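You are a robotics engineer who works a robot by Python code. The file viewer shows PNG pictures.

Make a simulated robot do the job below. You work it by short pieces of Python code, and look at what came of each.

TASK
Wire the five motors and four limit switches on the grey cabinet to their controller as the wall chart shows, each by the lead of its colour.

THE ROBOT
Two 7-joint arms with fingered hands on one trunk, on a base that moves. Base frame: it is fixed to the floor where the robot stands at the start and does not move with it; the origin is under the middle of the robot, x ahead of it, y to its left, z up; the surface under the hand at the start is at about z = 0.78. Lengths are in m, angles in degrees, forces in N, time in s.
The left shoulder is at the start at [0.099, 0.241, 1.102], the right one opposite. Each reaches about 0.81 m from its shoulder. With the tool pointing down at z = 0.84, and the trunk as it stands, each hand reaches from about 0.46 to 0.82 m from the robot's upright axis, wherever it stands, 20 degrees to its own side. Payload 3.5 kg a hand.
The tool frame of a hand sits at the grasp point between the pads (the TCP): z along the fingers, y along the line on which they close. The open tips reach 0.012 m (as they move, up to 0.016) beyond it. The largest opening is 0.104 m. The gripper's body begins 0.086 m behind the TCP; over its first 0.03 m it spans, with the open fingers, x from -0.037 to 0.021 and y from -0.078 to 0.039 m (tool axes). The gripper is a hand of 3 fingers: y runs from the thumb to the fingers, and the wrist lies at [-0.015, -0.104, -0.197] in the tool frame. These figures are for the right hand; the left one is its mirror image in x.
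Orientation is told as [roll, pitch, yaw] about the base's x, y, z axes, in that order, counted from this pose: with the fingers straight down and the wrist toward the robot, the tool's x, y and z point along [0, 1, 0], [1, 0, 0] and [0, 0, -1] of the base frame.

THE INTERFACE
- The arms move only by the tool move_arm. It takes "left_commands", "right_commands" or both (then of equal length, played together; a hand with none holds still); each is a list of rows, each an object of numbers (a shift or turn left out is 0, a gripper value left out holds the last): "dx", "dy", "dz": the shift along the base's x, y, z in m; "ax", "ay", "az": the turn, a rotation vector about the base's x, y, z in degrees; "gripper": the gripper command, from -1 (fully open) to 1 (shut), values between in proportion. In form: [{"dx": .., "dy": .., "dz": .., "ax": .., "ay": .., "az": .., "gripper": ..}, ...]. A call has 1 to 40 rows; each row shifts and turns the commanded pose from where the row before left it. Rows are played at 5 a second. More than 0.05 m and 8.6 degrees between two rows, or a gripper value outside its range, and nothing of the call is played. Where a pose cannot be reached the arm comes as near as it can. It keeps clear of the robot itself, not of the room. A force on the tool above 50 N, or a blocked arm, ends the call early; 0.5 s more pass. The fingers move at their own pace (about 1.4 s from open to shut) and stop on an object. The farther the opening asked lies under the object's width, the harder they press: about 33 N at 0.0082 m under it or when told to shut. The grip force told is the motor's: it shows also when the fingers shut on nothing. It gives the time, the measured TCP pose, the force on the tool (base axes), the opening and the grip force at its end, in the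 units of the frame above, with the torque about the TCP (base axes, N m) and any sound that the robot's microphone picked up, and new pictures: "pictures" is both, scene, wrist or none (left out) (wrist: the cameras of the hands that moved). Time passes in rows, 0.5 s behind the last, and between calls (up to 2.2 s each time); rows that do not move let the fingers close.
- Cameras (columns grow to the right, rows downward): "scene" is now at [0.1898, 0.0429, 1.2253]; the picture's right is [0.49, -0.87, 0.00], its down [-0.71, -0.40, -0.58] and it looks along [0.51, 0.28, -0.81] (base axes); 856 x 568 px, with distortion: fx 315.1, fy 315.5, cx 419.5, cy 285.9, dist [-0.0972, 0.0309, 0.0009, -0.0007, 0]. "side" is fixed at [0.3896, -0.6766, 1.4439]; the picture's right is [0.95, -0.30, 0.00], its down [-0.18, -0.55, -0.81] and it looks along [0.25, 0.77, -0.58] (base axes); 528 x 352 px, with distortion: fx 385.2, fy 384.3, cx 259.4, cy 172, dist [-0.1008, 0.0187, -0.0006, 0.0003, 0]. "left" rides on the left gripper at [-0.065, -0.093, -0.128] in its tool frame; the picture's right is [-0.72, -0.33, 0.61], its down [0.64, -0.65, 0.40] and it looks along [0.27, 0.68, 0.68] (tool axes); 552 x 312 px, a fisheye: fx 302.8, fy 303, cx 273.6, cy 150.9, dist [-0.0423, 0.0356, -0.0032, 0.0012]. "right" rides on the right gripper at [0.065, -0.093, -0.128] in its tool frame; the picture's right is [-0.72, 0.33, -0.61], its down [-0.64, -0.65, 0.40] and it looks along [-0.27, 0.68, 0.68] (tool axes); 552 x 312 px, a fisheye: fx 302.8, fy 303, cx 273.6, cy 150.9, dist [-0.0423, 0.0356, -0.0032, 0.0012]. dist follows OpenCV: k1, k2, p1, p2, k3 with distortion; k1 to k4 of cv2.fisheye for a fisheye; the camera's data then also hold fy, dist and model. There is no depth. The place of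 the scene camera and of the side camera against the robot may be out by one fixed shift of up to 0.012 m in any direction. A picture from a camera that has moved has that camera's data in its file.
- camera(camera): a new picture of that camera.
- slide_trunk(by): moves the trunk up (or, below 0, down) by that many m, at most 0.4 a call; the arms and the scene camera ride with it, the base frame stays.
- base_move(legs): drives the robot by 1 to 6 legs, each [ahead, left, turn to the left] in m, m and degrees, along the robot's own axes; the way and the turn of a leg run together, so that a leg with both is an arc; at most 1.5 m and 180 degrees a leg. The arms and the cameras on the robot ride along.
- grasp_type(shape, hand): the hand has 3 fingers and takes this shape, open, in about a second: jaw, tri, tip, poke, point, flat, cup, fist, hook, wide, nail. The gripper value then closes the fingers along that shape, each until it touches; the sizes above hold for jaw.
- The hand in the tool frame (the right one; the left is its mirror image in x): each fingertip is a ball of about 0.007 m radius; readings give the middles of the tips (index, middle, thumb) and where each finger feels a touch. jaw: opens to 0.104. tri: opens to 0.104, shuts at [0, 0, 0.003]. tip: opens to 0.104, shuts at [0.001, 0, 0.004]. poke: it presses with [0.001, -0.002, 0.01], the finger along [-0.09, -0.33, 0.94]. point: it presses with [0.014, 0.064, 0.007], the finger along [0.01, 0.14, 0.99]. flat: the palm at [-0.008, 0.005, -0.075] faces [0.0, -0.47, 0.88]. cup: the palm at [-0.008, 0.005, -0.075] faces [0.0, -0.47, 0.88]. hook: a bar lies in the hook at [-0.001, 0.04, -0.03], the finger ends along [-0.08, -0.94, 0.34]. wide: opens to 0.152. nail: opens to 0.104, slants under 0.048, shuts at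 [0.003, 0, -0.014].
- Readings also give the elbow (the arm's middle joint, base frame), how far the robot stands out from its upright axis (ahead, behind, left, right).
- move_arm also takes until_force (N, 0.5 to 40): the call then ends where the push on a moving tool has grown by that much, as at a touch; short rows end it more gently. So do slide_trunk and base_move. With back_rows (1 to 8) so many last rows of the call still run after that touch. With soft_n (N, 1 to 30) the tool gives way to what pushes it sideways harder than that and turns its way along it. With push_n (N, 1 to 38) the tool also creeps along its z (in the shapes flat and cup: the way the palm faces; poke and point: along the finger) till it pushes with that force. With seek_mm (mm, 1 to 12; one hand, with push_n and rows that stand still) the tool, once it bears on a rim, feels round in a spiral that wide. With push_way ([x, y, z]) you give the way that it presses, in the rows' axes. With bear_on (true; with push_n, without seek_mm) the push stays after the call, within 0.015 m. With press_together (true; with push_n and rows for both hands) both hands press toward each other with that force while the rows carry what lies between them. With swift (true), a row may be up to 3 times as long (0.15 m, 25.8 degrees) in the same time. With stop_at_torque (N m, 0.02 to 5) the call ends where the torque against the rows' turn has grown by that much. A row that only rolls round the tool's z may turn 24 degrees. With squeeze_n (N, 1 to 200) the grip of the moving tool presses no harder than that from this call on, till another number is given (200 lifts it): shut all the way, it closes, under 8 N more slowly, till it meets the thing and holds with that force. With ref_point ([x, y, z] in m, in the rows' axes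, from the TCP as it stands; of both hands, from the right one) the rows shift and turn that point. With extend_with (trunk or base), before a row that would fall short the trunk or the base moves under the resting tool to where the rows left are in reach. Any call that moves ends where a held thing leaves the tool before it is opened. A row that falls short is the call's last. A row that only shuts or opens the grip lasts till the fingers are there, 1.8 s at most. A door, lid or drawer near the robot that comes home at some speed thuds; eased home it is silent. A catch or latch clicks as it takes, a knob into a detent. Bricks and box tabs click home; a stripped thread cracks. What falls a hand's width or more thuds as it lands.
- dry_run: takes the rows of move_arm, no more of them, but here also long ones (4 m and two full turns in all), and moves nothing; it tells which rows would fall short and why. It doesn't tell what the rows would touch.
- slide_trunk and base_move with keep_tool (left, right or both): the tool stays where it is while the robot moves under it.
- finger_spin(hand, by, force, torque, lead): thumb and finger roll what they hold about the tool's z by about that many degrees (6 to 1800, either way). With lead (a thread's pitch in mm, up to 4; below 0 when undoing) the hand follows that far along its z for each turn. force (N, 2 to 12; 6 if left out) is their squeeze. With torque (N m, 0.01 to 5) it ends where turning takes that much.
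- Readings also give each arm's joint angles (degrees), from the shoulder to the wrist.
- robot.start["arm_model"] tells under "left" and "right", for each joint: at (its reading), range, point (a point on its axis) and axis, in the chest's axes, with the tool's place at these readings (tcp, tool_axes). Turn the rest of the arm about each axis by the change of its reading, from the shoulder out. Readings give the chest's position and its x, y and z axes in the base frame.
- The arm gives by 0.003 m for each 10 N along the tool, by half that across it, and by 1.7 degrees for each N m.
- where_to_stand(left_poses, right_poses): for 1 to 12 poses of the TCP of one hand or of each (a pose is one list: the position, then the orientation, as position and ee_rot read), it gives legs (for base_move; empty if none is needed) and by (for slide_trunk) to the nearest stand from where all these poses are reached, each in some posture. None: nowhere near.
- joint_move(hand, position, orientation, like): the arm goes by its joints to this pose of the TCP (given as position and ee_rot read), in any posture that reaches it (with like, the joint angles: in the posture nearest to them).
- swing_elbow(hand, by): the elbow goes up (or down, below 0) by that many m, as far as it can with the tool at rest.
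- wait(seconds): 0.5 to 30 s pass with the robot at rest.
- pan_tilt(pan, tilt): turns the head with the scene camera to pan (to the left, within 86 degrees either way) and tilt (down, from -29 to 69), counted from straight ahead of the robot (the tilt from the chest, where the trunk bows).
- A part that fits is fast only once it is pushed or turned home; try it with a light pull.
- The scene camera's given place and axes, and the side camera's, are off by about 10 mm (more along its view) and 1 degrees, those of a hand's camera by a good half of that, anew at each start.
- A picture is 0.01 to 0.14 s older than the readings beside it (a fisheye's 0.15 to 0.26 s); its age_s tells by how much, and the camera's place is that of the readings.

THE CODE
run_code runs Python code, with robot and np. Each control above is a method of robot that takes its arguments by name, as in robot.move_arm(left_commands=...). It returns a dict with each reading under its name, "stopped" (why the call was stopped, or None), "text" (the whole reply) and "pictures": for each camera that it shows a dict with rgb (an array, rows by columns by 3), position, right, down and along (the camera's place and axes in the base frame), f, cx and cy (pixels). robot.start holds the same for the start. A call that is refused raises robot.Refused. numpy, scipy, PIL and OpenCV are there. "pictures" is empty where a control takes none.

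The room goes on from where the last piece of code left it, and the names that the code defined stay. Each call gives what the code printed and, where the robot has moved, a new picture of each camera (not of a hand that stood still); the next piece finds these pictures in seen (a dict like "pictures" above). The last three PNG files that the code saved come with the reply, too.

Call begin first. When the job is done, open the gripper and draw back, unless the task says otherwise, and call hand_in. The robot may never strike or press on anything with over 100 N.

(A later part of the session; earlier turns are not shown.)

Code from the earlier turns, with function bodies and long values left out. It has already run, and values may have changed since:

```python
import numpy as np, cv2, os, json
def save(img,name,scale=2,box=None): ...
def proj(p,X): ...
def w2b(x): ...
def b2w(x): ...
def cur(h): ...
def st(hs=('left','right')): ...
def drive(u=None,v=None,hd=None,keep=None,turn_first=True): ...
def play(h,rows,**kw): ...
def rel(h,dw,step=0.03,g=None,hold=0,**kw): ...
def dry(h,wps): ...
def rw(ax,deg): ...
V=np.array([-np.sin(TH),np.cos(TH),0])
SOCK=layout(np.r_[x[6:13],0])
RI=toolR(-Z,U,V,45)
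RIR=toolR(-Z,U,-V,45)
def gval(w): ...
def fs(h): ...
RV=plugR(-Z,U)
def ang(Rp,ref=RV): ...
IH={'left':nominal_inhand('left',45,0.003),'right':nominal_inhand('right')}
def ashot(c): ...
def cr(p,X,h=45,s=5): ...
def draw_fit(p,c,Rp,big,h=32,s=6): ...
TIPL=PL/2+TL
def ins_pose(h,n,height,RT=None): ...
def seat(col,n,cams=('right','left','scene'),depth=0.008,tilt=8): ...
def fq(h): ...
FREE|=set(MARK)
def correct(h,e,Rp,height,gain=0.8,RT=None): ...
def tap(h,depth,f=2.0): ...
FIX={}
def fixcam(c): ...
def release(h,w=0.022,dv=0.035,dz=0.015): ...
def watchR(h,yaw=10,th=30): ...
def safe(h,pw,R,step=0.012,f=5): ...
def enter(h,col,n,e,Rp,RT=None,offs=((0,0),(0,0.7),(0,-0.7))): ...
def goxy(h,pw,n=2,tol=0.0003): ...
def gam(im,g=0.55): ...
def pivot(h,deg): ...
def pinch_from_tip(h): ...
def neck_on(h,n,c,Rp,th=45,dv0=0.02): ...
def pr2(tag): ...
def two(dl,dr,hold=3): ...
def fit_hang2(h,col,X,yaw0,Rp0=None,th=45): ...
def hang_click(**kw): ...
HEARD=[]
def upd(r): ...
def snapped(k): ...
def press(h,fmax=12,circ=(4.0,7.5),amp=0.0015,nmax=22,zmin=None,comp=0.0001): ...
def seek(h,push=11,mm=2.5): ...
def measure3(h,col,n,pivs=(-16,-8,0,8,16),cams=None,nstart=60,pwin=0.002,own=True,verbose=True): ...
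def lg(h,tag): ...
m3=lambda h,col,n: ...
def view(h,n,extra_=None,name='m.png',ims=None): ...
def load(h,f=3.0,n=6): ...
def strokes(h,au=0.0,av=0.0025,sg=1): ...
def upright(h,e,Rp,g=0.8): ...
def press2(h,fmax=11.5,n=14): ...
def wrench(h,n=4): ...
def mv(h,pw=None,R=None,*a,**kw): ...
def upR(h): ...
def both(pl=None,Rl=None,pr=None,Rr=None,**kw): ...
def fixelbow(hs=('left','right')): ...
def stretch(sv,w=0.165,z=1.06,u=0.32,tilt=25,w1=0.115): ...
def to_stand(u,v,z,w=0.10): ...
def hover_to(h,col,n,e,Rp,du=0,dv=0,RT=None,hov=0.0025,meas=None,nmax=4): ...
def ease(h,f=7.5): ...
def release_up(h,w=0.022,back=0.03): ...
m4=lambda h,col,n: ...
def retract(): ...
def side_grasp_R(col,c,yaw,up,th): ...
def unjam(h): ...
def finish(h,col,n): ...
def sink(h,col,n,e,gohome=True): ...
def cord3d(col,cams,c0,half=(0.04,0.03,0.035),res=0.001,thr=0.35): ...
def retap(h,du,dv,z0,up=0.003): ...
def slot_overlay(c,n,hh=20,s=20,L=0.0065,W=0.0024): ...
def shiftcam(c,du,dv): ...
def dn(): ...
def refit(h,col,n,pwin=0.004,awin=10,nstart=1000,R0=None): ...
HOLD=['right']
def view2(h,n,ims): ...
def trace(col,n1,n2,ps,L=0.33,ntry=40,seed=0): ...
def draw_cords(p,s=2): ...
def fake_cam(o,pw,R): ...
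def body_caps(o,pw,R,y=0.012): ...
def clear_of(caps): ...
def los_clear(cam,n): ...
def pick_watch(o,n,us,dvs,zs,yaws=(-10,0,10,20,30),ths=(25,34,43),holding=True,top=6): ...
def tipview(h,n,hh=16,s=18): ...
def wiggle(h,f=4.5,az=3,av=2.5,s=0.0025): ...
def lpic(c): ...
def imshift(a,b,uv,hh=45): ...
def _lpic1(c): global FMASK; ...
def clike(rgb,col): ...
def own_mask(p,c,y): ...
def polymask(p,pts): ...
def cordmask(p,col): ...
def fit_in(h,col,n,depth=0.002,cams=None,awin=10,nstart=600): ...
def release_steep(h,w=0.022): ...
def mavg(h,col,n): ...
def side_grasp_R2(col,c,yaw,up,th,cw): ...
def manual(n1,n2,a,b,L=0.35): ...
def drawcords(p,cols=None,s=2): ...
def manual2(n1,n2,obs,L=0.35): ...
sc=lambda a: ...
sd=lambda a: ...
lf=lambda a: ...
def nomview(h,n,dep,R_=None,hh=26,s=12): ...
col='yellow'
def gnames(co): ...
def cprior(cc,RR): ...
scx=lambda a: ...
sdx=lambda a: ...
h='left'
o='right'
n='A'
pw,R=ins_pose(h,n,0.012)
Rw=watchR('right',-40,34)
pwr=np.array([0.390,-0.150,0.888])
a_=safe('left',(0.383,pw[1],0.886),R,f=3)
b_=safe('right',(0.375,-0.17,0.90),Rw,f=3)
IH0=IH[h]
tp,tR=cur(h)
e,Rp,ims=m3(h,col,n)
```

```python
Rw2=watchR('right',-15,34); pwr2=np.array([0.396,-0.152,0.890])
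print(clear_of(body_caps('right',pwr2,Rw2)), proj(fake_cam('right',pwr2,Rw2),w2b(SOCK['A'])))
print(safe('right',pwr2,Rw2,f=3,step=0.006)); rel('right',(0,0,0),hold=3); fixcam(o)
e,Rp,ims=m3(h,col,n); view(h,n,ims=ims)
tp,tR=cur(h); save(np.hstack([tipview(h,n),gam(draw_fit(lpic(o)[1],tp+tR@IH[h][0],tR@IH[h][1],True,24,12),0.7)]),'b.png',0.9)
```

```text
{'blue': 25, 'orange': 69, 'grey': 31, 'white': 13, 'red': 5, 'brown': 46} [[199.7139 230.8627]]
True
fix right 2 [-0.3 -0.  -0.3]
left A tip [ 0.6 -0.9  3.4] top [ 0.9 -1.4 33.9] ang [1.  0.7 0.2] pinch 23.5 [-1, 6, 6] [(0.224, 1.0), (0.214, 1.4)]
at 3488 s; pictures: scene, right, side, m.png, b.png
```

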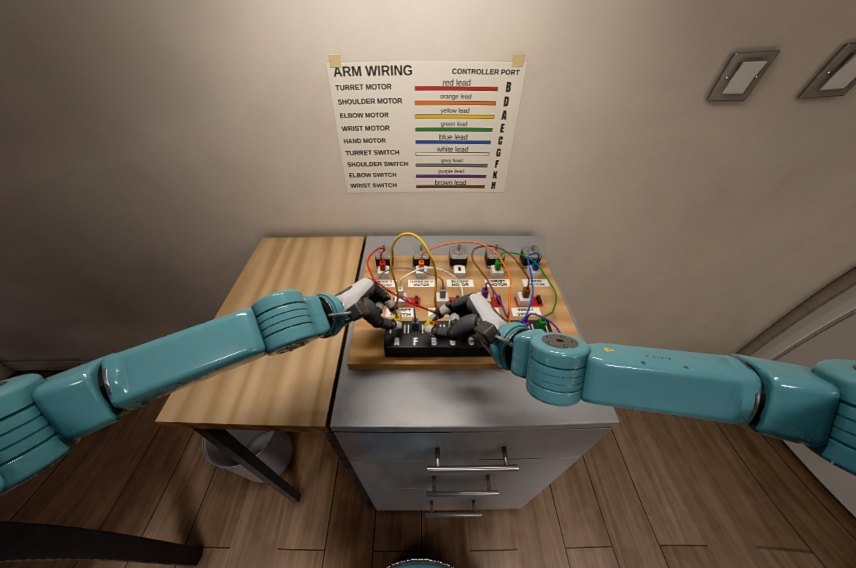

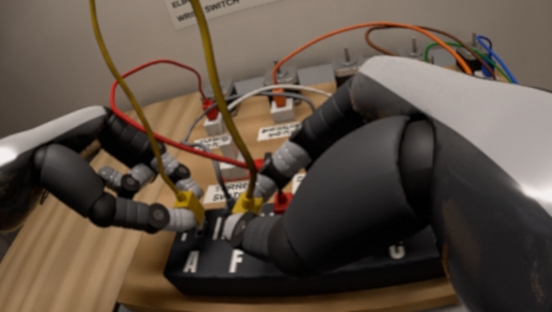

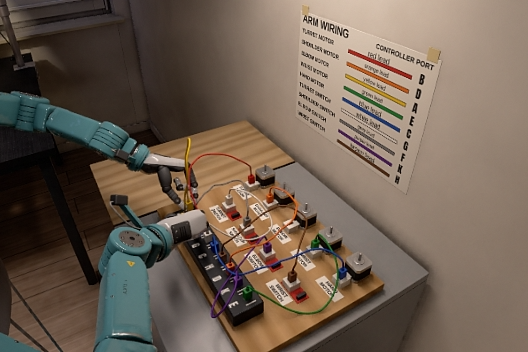

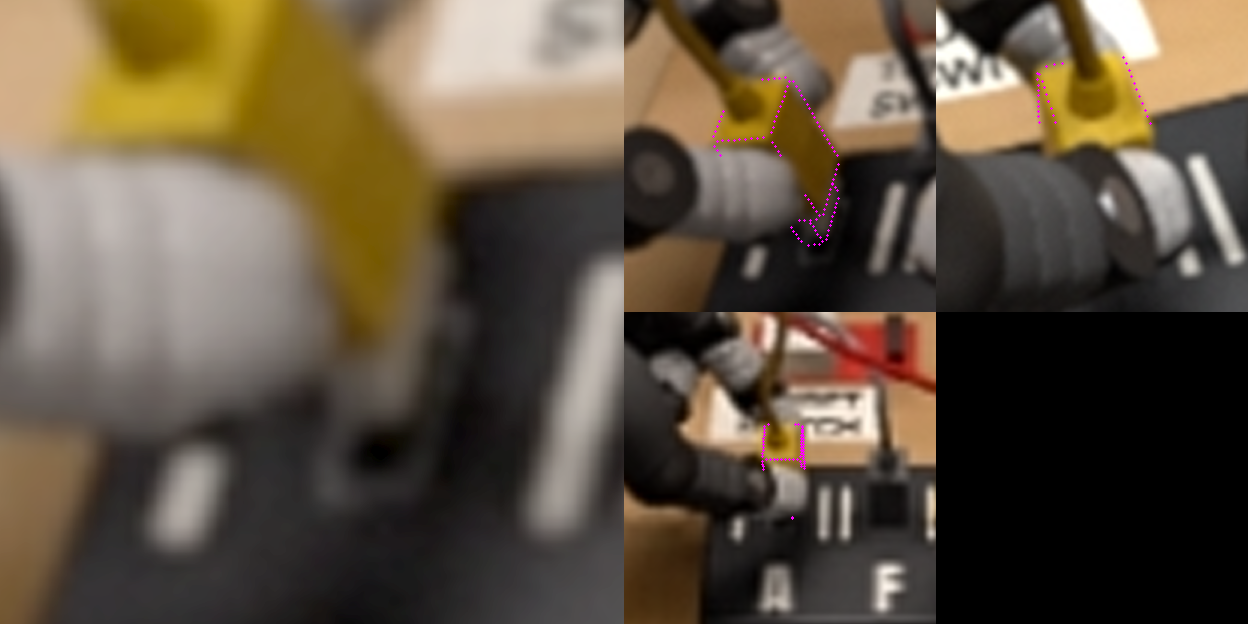

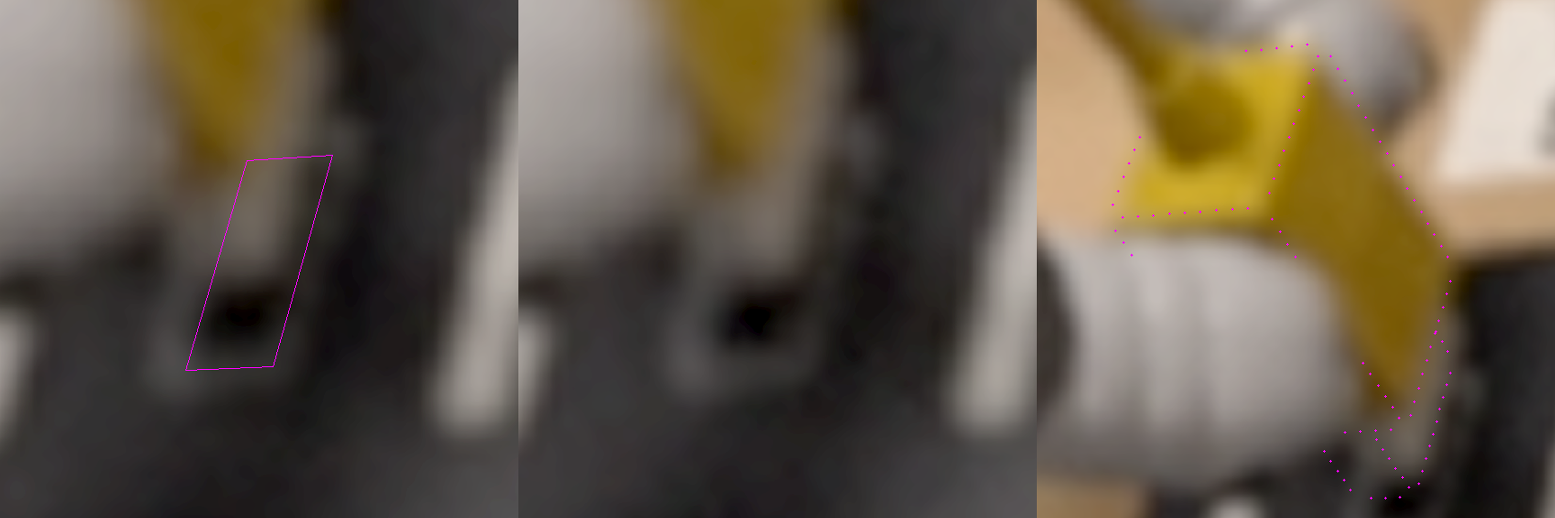

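```python
rel(h,(-0.0012,0.0007,0),step=0.001,hold=3); z0=cur(h)[0][2]; fq(h)
d,s_=tap(h,0.012,2.5); load(h,2.8); print('down %.1f'%((z0-cur(h)[0][2])*1e3),s_); fq(h)
view(h,n); save(tipview(h,n),'b.png',1)
```

```text
[ 0.4266 -0.086   0.8654] F [-0.1  0.1  0. ] gap 0.0082 grip 12.3 x -0.0013 0.0003 
down 7.2 True
[ 0.4281 -0.0849  0.8582] F [0.3 0.6 3.6] gap 0.0082 grip 12.1 x -0.0013 0.0003
at 3493 s; pictures: scene, left, side, m.png, b.png
```

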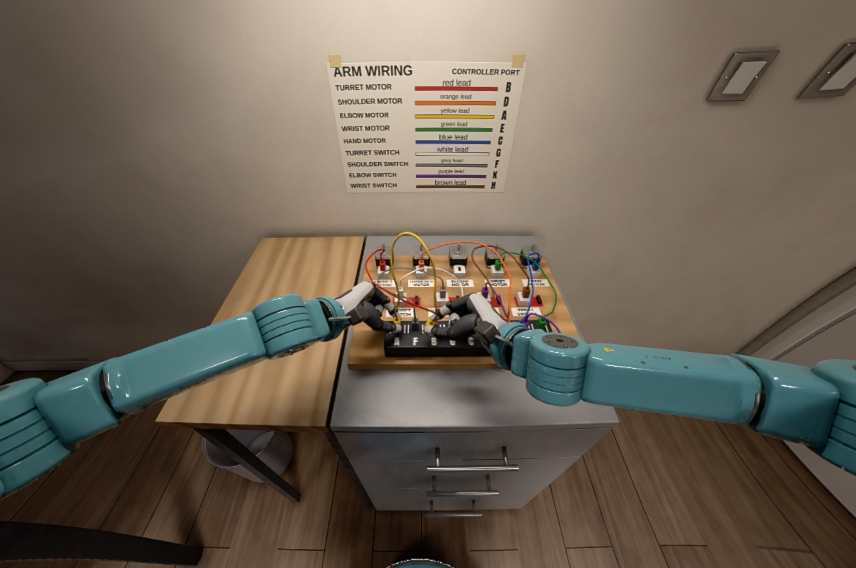

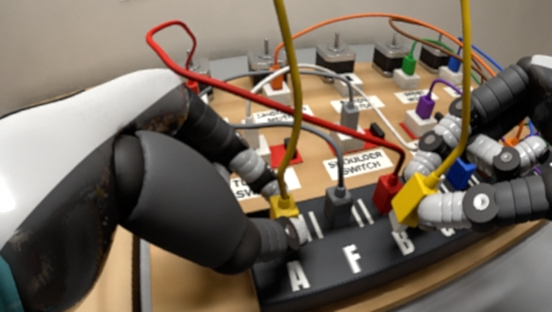

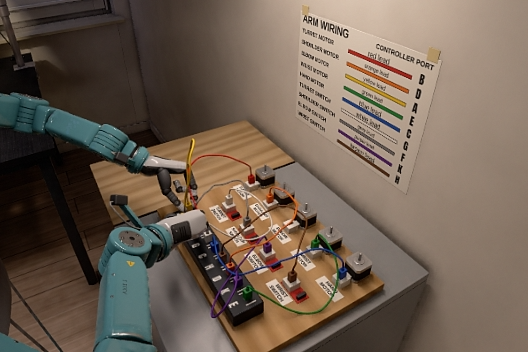

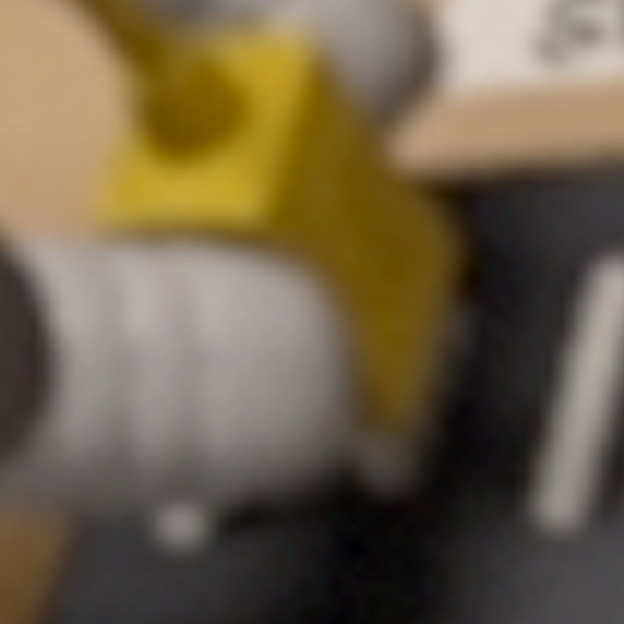

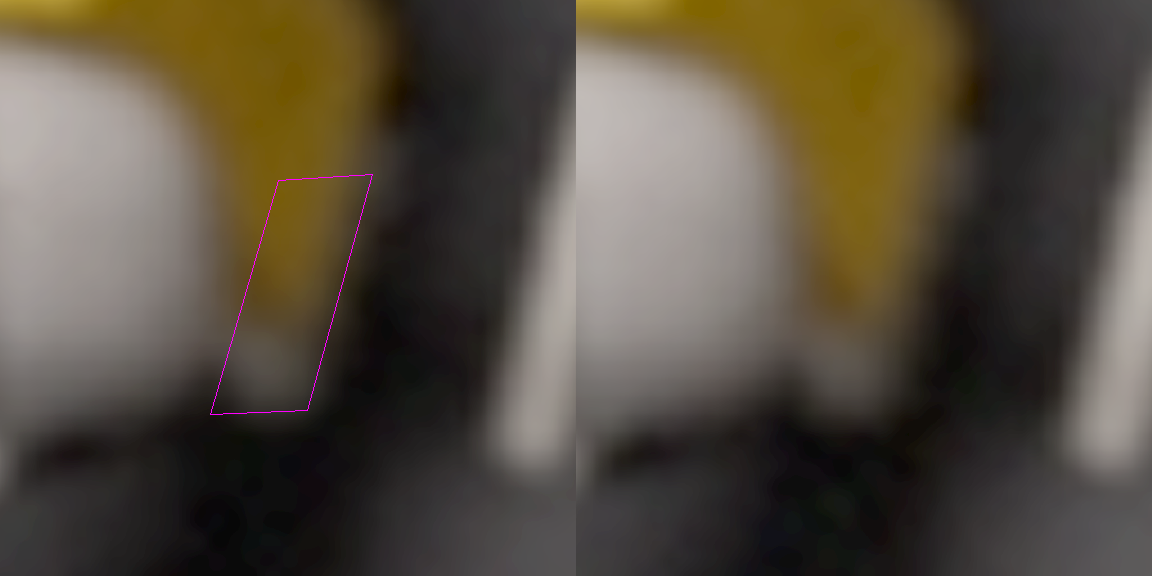

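```python
IHk=IH[h]; e,Rp,ims=m4(h,col,n); k0=len(HEARD)
if e[2]<-0.0015 and np.abs(e[:2]).max()<0.002:
    wiggle(h,5,2.5,2.5,0.0012); print('down %.1f'%((z0-cur(h)[0][2])*1e3))
    sn=snapped(k0) or press2(h,fmax=11.5); print(sn,'down %.1f'%((z0-cur(h)[0][2])*1e3)); fs(h); wrench(h,2)
    save(nomview(h,n,0.008 if sn else 0.004),'m.png',0.9)
else: view(h,n,ims=ims)
```

```text
left A tip [ 0.   0.3 -2.4] top [-0.3 -0.4 28.1] ang [ 1.2 -0.6  1.7] pinch 21.6 [-1, 5, 5] [(0.197, 1.2), (0.194, 1.2)]
strokes [[-0.5, -0.1, 5.1], [-0.1, 0.6, 5.3], [-0.1, 0.3, 5.3]]
[[0.2, 0.5, 5.2], [-0.5, 0.7, 4.6]]
wiggle [427.7 -86.  857.4] F [-0.1  0.3  5.3] Tz 0.04
down 8.0
press [(0.2, 6.8), (2.0, 8.4), (2.1, 8.8), (2.4, 9.7), (1.7, 10.8), (2.2, 12.2)] [-0.4  0.4 12.2]
False down 10.2
left p [ 0.4286 -0.0866  0.8552] F [-0.4  0.4 12.2] gap 0.0088 grip 12.1 tips [-0.0013, 0.0101, 0.0033] [-0.0013, -0.0143, 0.0032] touch [[-0.0009, 0.007, 0.0042], None, [-0.0011, -0.0089, 0.0026]]
F [-0.7  0.4 12. ] T [-0.021  0.02  -0.03 ] load at (u,v) mm [-0. -2.]
at 3511 s; pictures: scene, left, side, m.png
```

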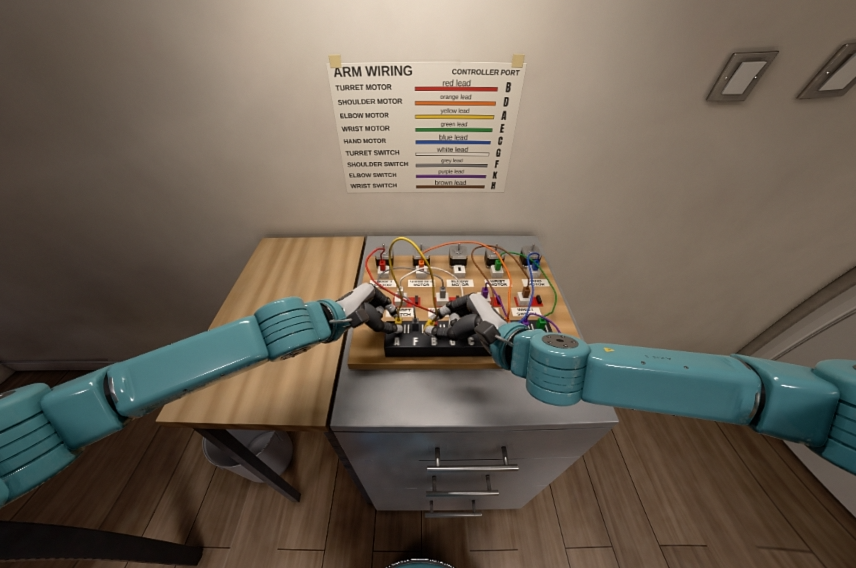

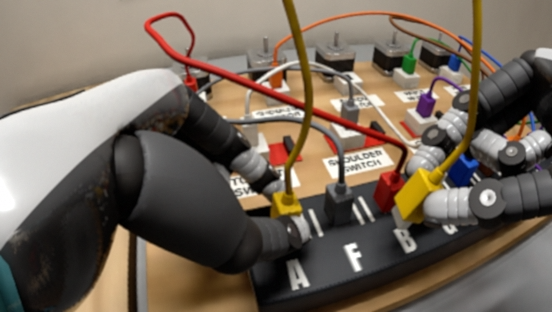

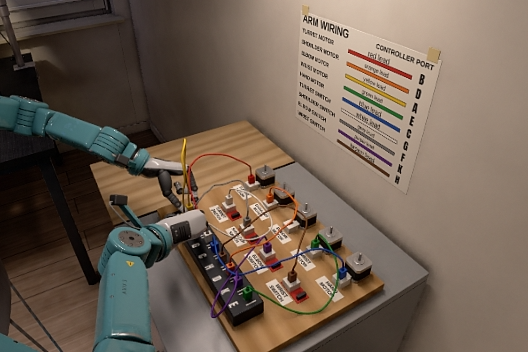

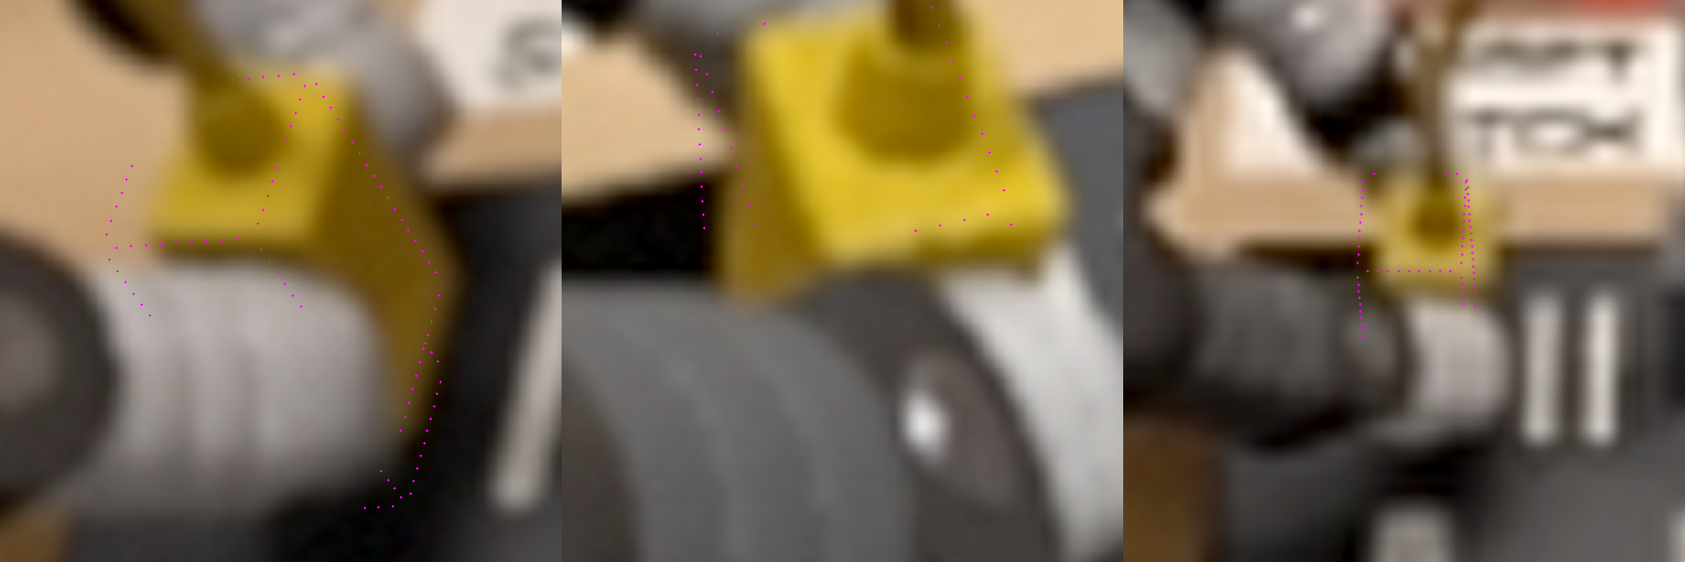

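```python
ease(h,6); rel(h,(0,0.0026,0),step=0.001,hold=3); lg(h,'shift')
e,Rp,ims=m4(h,col,n)
save(nomview(h,n,0.004),'m.png',0.9)
```

```text
shift [427.7 -83.2 855.8] F [ 0.9 -1.   3.8] Tz 0.02
left A tip [-0.   0.1 -5.8] top [-0.6  0.7 24.7] ang [-1.1 -1.   2.8] pinch 23.0 [-1, 5, 6] [(0.243, -1.1), (0.243, -1.0)]
at 3516 s; pictures: scene, side, m.png
```

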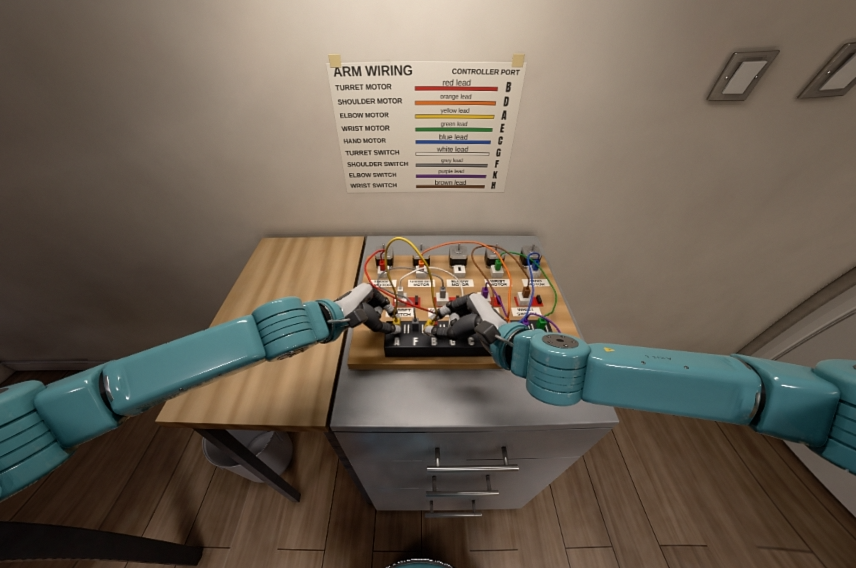

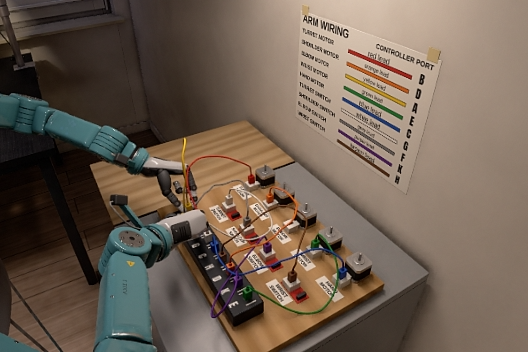

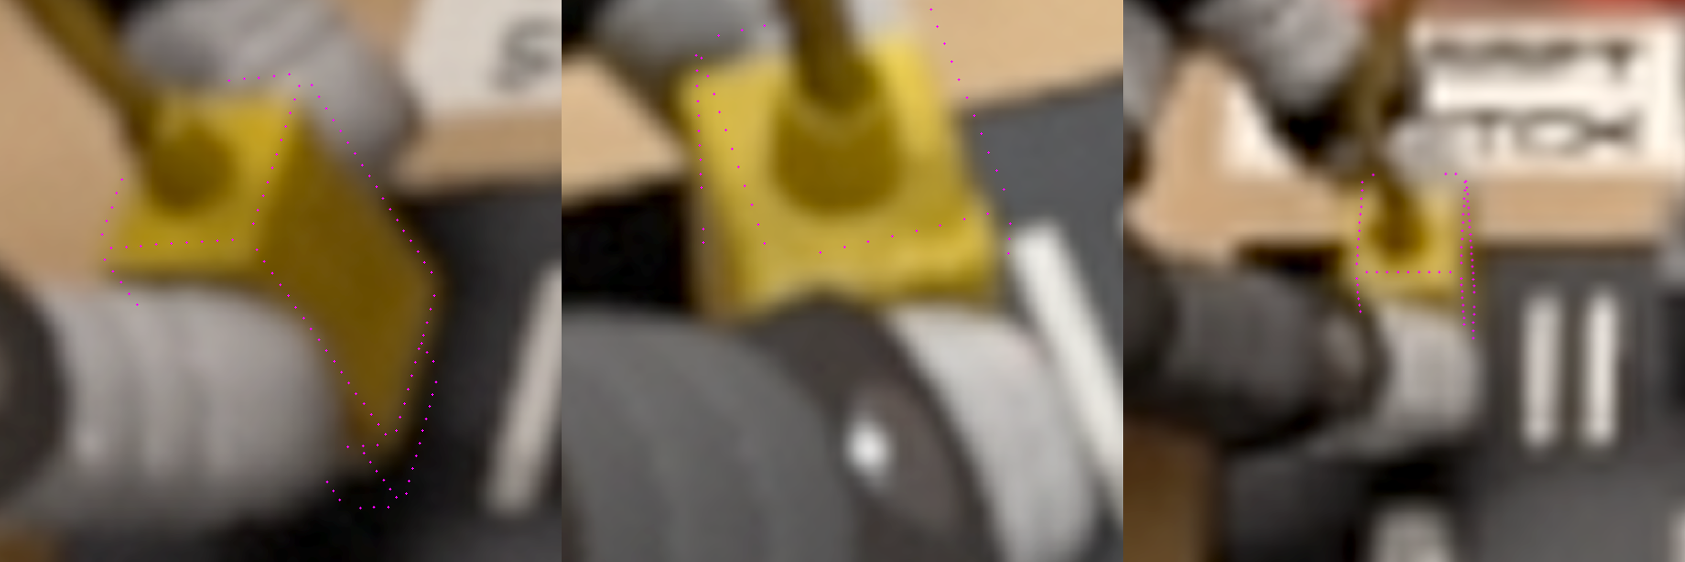

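```python
sn=press2(h,fmax=12.5); print(sn,'down %.1f'%((z0-cur(h)[0][2])*1e3)); fs(h)
save(nomview(h,n,0.008 if sn else 0.006),'m.png',0.9)
```

```text
>> heard: snap
press [(0.4, 6.1), (0.5, 6.5), (0.4, 8.0), (0.9, 7.7), (5.0, 7.6)] [ 0.2 -0.5  8. ]
True down 14.6
left p [ 0.4287 -0.0837  0.8508] F [ 0.2 -0.5  8. ] gap 0.0062 grip 12.5 tips [-0.0017, 0.0099, 0.0053] [-0.0003, -0.0144, 0.0026] touch [[-0.0016, 0.0058, 0.0046], None, [-0.0004, -0.0092, 0.0039]]
at 3522 s; pictures: scene, left, side, m.png
```

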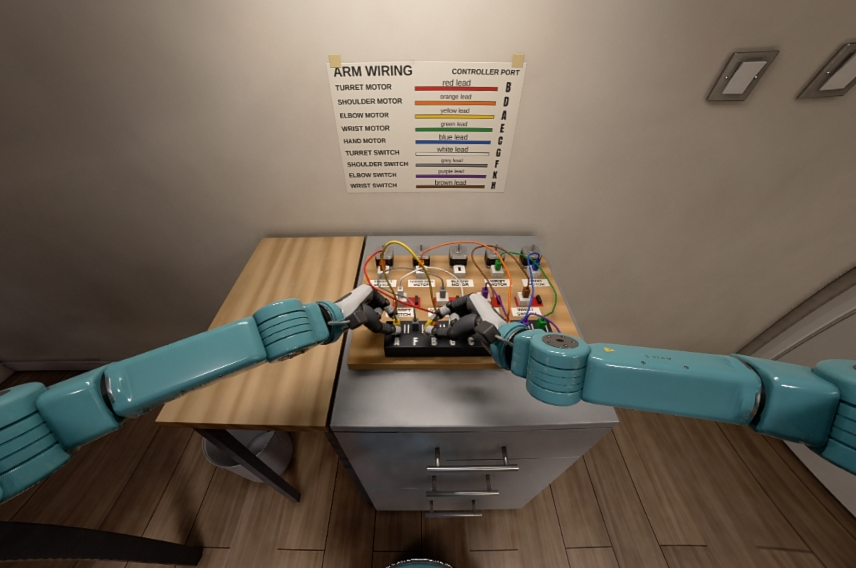

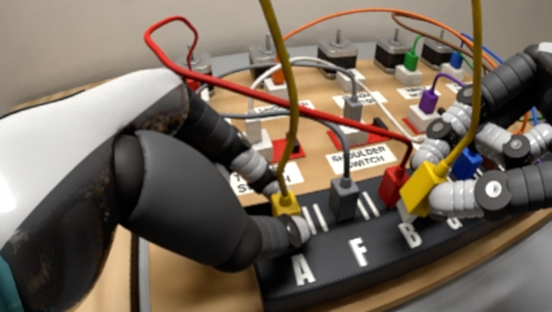

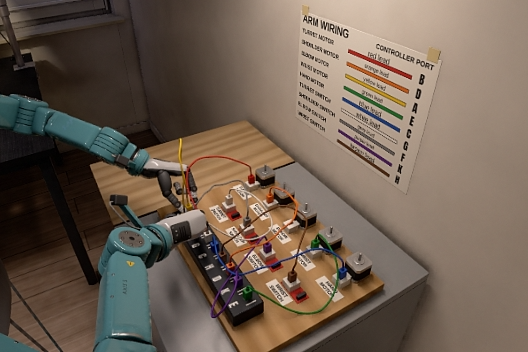

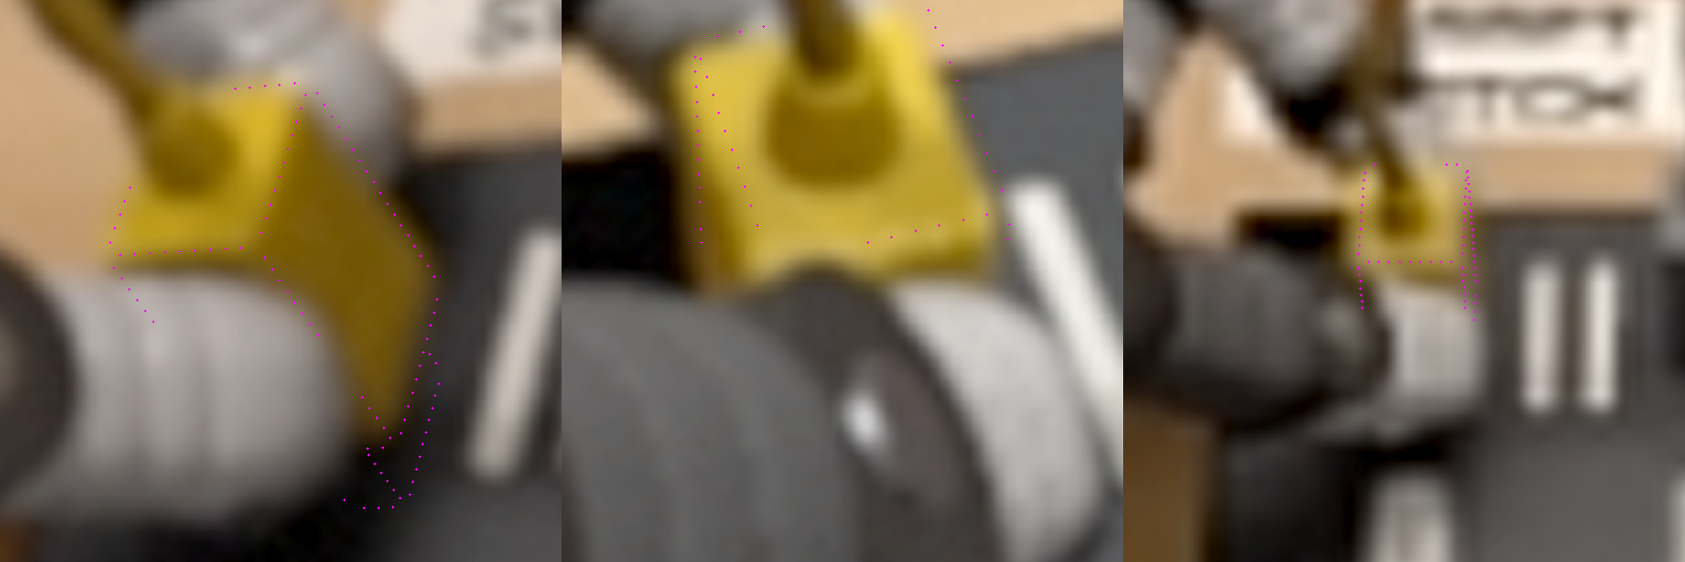

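```python
release(h,dv=0.03,dz=0.012); r=rel(h,(-0.03,0.015,0.005),step=0.008,until_force=3); rel(h,(0,0,0),hold=2); print(r['stopped']); FREE.discard('A'); HOLD[:]=[]; fs(h)
c,Rp,ims=seat(col,'A'); save(np.hstack(ims),'m.png',1.3)
```

```text
None
left p [ 0.3969 -0.0378  0.8708] F [-0.  -0.1 -0.1] gap 0.0234 grip 0.0 tips [-0.0001, 0.0183, 0.0047] [-0.0001, -0.0191, 0.0025] touch None
yellow A top mm [-0.7  2.  21.7] ang [-4.8 -3.4 -3.6] score [0.182, 0.182, 0.181]
at 3530 s; pictures: scene, left, side, m.png
```

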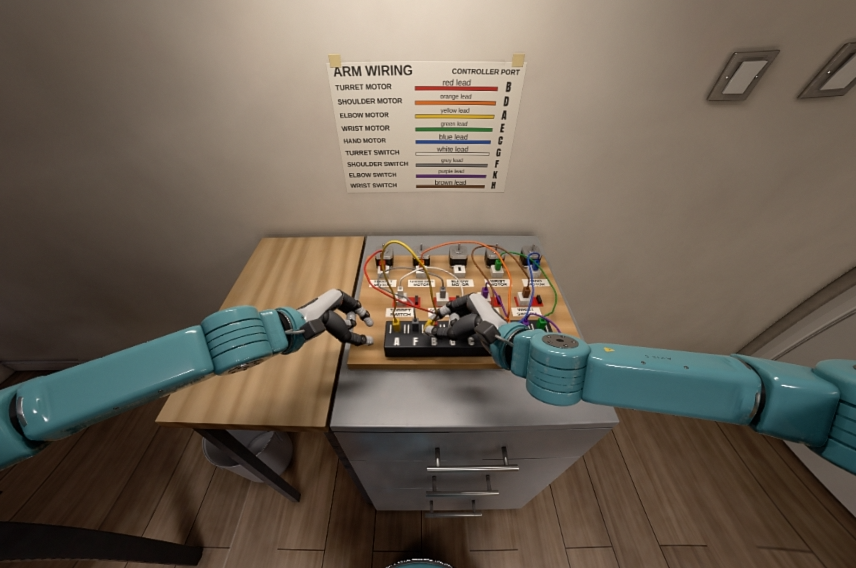

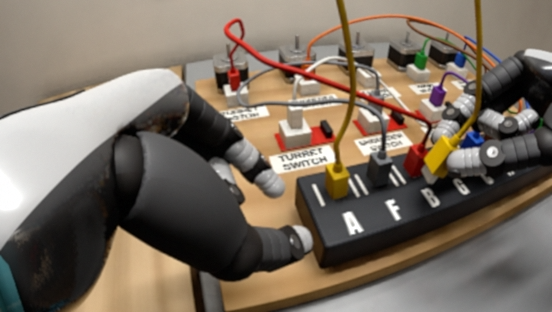

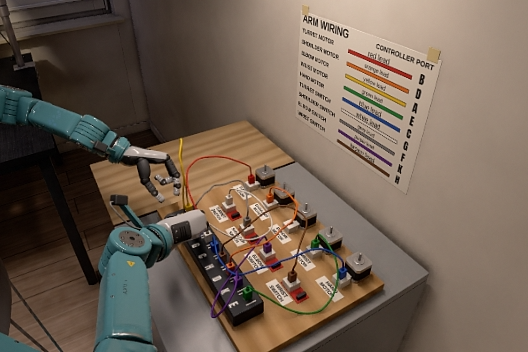

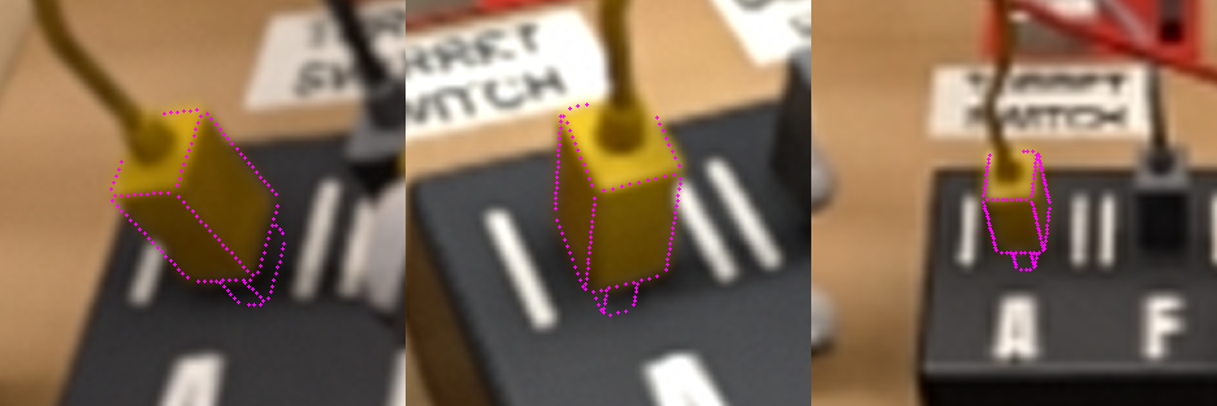

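```python
FIX.clear()
a_=safe('left',(0.385,0.0,0.90),cur('left')[1],f=3) and safe('left',(0.40,0.07,1.03),RI,f=3,step=0.015)
b_=safe('right',(0.385,-0.16,0.93),Rw2,f=3) and safe('right',(0.42,-0.18,1.01),RIR,f=3); print(a_,b_)
assert a_ and b_
play('left',[{'gripper':gval(0.012)},{'dx':0.}])
drive(-0.06,-0.165,0); st()
h='right'; o='left'; n='em'; RT=rw(V,-3)@RV
pw,R=ins_pose(h,n,0.012,RT); print(pw,np.degrees(np.arcsin(-R[2,2])))
print(dry(h,[((0.57,-0.2,0.97),R),((0.575,-0.2,0.885),R),(pw,R),(pw-[0,0,0.02],R)])['text'][:150])
ps=[ashot(c_) for c_ in ('scene','left','right','side')]
A=drawcords(ps[0],None,4)[200*4:420*4,290*4:590*4]; B=drawcords(ps[3],None,4)[120*4:340*4,160*4:380*4]
save(np.hstack([A,B]),'m.png',0.85)
```

```text
True True
left w [0.4522 0.033  1.0302] rot [-44.8, -0.1, 13.2] F [-0.4  0.8 -0.3] gap 0.0135 grip 0.1 q [76, 71, -66, 117, 83, -39, 60] elb [0.13 0.35 1.14]
right w [ 0.4724 -0.2198  1.0086] rot [45.2, 0.0, 12.9] F [0.1 0.6 0.1] gap 0.0112 grip 12.7 q [100, 49, -99, 116, 51, -34, 105] elb [ 0.23 -0.61  1.18]
stand [-0.0647 -0.1651  0.1724  1.1784] t 3548.6
[ 0.6147 -0.2268  0.8617] 47.4415057708715
every row is in reach
right fingertips at the last pose, as now bent (base frame): [[0.659, -0.074, 0.841], [0.657, -0.126, 0.88], [0.637, -0.082, 0.8
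at 3549 s; pictures: scene, right, left, side, m.png
```

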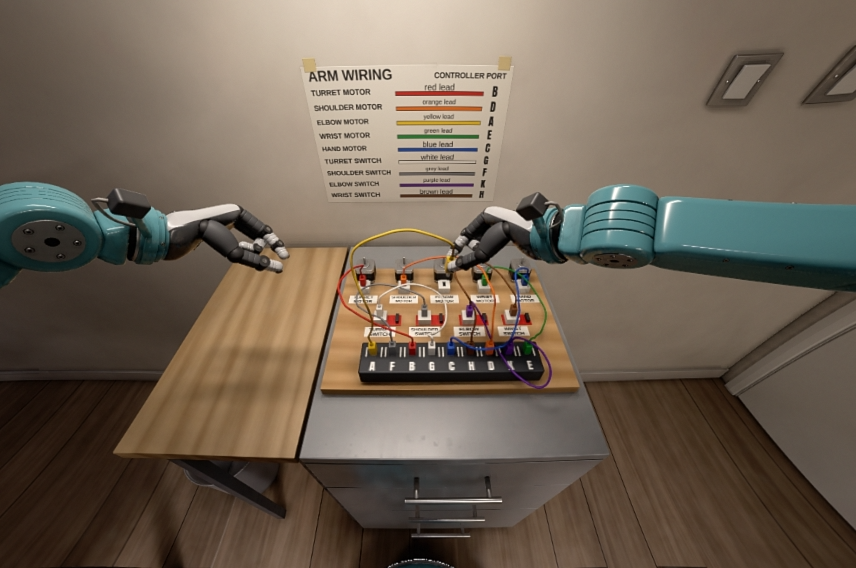

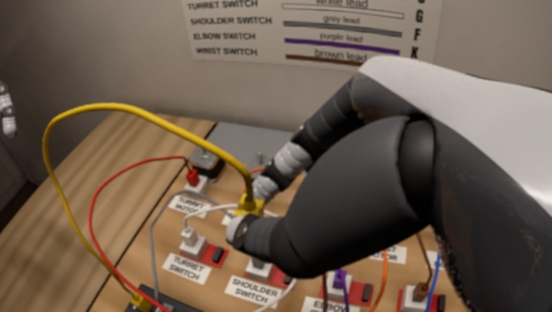

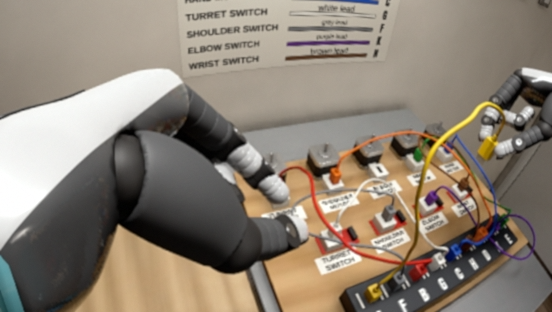

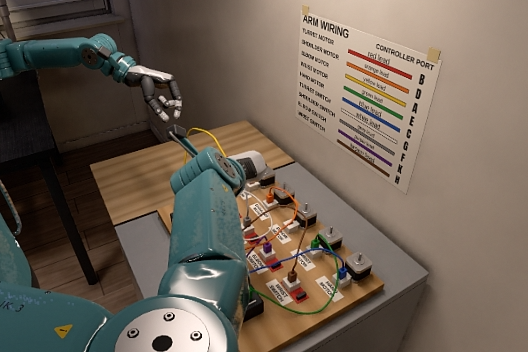

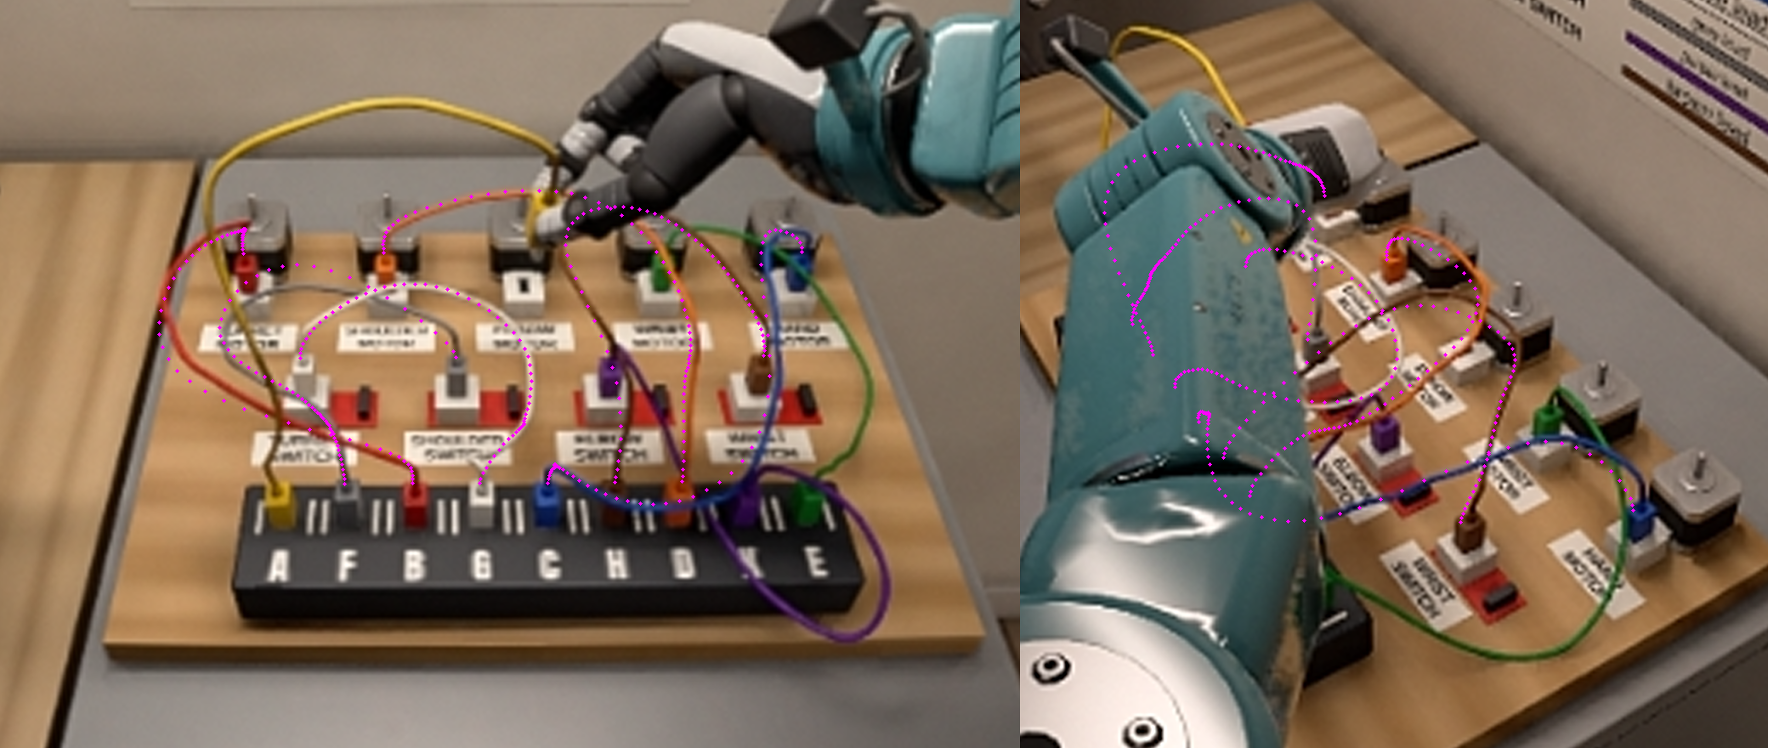

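```python
def capsP(h,p_,R_):
    cs=body_caps(h,np.array(p_),R_); cs.append((w2b(p_),w2b(p_)+R_@(IH[h][0]+IH[h][1][:,0]*TIPL),0.008)); return cs
for u_ in (0.57,0.58,0.59):
    for v_ in (-0.16,-0.175,-0.19,-0.205):
        m={}
        for z_ in (0.95,0.93,0.91,0.90,0.89):
            for k_,x_ in clear_of(capsP(h,(u_,v_,z_),R)).items(): m[k_]=min(m.get(k_,999),x_)
        print(u_,v_,{k_:m[k_] for k_ in ('orange','brown','white','grey')})
res=pick_watch('left','em',(-0.03,-0.02,-0.01,0,0.01),(0.065,0.075,0.085,0.095),(0.885,0.895,0.905,0.915),yaws=(-20,-10,0,10,20),ths=(25,34,43),holding=False,top=8)
```

```text
0.57 -0.16 {'orange': 18, 'brown': 13, 'white': 2, 'grey': 14}
0.57 -0.175 {'orange': 15, 'brown': 10, 'white': 10, 'grey': 22}
0.57 -0.19 {'orange': 10, 'brown': 2, 'white': 17, 'grey': 31}
0.57 -0.205 {'orange': 4, 'brown': -8, 'white': 23, 'grey': 40}
0.58 -0.16 {'orange': 11, 'brown': 14, 'white': -3, 'grey': 19}
0.58 -0.175 {'orange': 7, 'brown': 12, 'white': 6, 'grey': 27}
0.58 -0.19 {'orange': 4, 'brown': 2, 'white': 13, 'grey': 36}
0.58 -0.205 {'orange': -2, 'brown': -8, 'white': 19, 'grey': 46}
0.59 -0.16 {'orange': 7, 'brown': 17, 'white': 2, 'grey': 25}
0.59 -0.175 {'orange': 3, 'brown': 14, 'white': 5, 'grey': 33}
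0.59 -0.19 {'orange': 0, 'brown': 3, 'white': 12, 'grey': 42}
0.59 -0.205 {'orange': 0, 'brown': -7, 'white': 19, 'grey': 52}
(254, [0.627, -0.128, 0.885], 0, 34, [366.0, 253.0], np.float64(0.254), 46, 41, {'blue': 188, 'orange': 5, 'grey': 20, 'white': 31, 'red': 15, 'brown': 112}, {'blue': 153, 'orange': 27, 'grey': 46, 'white': 27, 'red': 76, 'brown': 70})
(255, [0.587, -0.158, 0.885], -20, 43, [350.0, 233.0], np.float64(0.242), 52, 33, {'blue': 131, 'orange': 11, 'grey': 18, 'white': 20, 'red': 22, 'brown': 70}, {'blue': 135, 'orange': 39, 'grey': 55, 'white': 29, 'red': 120, 'brown': 46})
(255, [0.587, -0.148, 0.885], -20, 43, [362.0, 233.0], np.float64(0.246), 51, 44, {'blue': 137, 'orange': 12, 'grey': 15, 'white': 15, 'red': 16, 'brown': 79}, {'blue': 137, 'orange': 39, 'grey': 52, 'white': 29, 'red': 118, 'brown': 50})
(255, [0.597, -0.138, 0.885], -20, 43, [375.0, 244.0], np.float64(0.244), 52, 55, {'blue': 150, 'orange': 5, 'grey': 14, 'white': 15, 'red': 10, 'brown': 90}, {'blue': 144, 'orange': 37, 'grey': 52, 'white': 28, 'red': 121, 'brown': 53})
(255, [0.607, -0.128, 0.885], -20, 43, [389.0, 254.0], np.float64(0.244), 52, 68, {'blue': 164, 'orange': 8, 'grey': 14, 'white': 18, 'red': 7, 'brown': 101}, {'blue': 150, 'orange': 35, 'grey': 52, 'white': 28, 'red': 113, 'brown': 56})
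(255, [0.617, -0.138, 0.885], -20, 43, [380.0, 266.0], np.float64(0.236), 54, 60, {'blue': 165, 'orange': 5, 'grey': 24, 'white': 22, 'red': 12, 'brown': 93}, {'blue': 152, 'orange': 33, 'grey': 56, 'white': 30, 'red': 119, 'brown': 54})
(255, [0.617, -0.128, 0.885], -20, 43, [391.0, 266.0], np.float64(0.24), 53, 71, {'blue': 171, 'orange': 8, 'grey': 19, 'white': 23, 'red': 9, 'brown': 103}, {'blue': 153, 'orange': 33, 'grey': 54, 'white': 29, 'red': 112, 'brown': 57})
(256, [0.587, -0.158, 0.885], -10, 43, [341.0, 222.0], np.float64(0.246), 51, 28, {'blue': 135, 'orange': 10, 'grey': 17, 'white': 19, 'red': 14, 'brown': 73}, {'blue': 140, 'orange': 38, 'grey': 52, 'white': 28, 'red': 119, 'brown': 52})
at 3549 s; pictures: none, as the robot has not moved
```

```python
ok=True
for p_ in ((0.53,-0.19,0.99),(0.575,-0.178,0.95),(0.575,-0.178,0.895),(0.582,-0.20,0.880),(0.588,-0.226,0.874)):
    ok=ok and safe(h,p_,R,f=3,step=0.010)
rel(h,(0,0,0),hold=2); print(ok); fs(h)
Rw=watchR('left',0,34); print(safe('left',(0.58,-0.02,0.99),Rw,f=3,step=0.015)); rel('left',(0,0,0),hold=2)
p_=ashot('scene'); q_=ashot('left'); r_=ashot('side')
save(np.hstack([gam(cr(p_,w2b(SOCK['em']+[0,0,0.04]),60,5),0.8),gam(cr(q_,w2b(SOCK['em']+[0,0,0.04]),75,4),0.8),gam(cr(r_,w2b(SOCK['em']+[0,0,0.04]),60,5),0.8)]),'m.png',0.9)
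```

```text
True
right p [ 0.589  -0.2257  0.8732] F [-0.   0.1 -0.2] gap 0.0114 grip 12.4 tips [0.0016, 0.011, 0.0036] [0.001, -0.0116, 0.0033] touch [[0.0009, 0.0083, 0.0026], None, [0.0009, -0.0067, 0.0033]]
True
at 3569 s; pictures: scene, right, left, side, m.png
```

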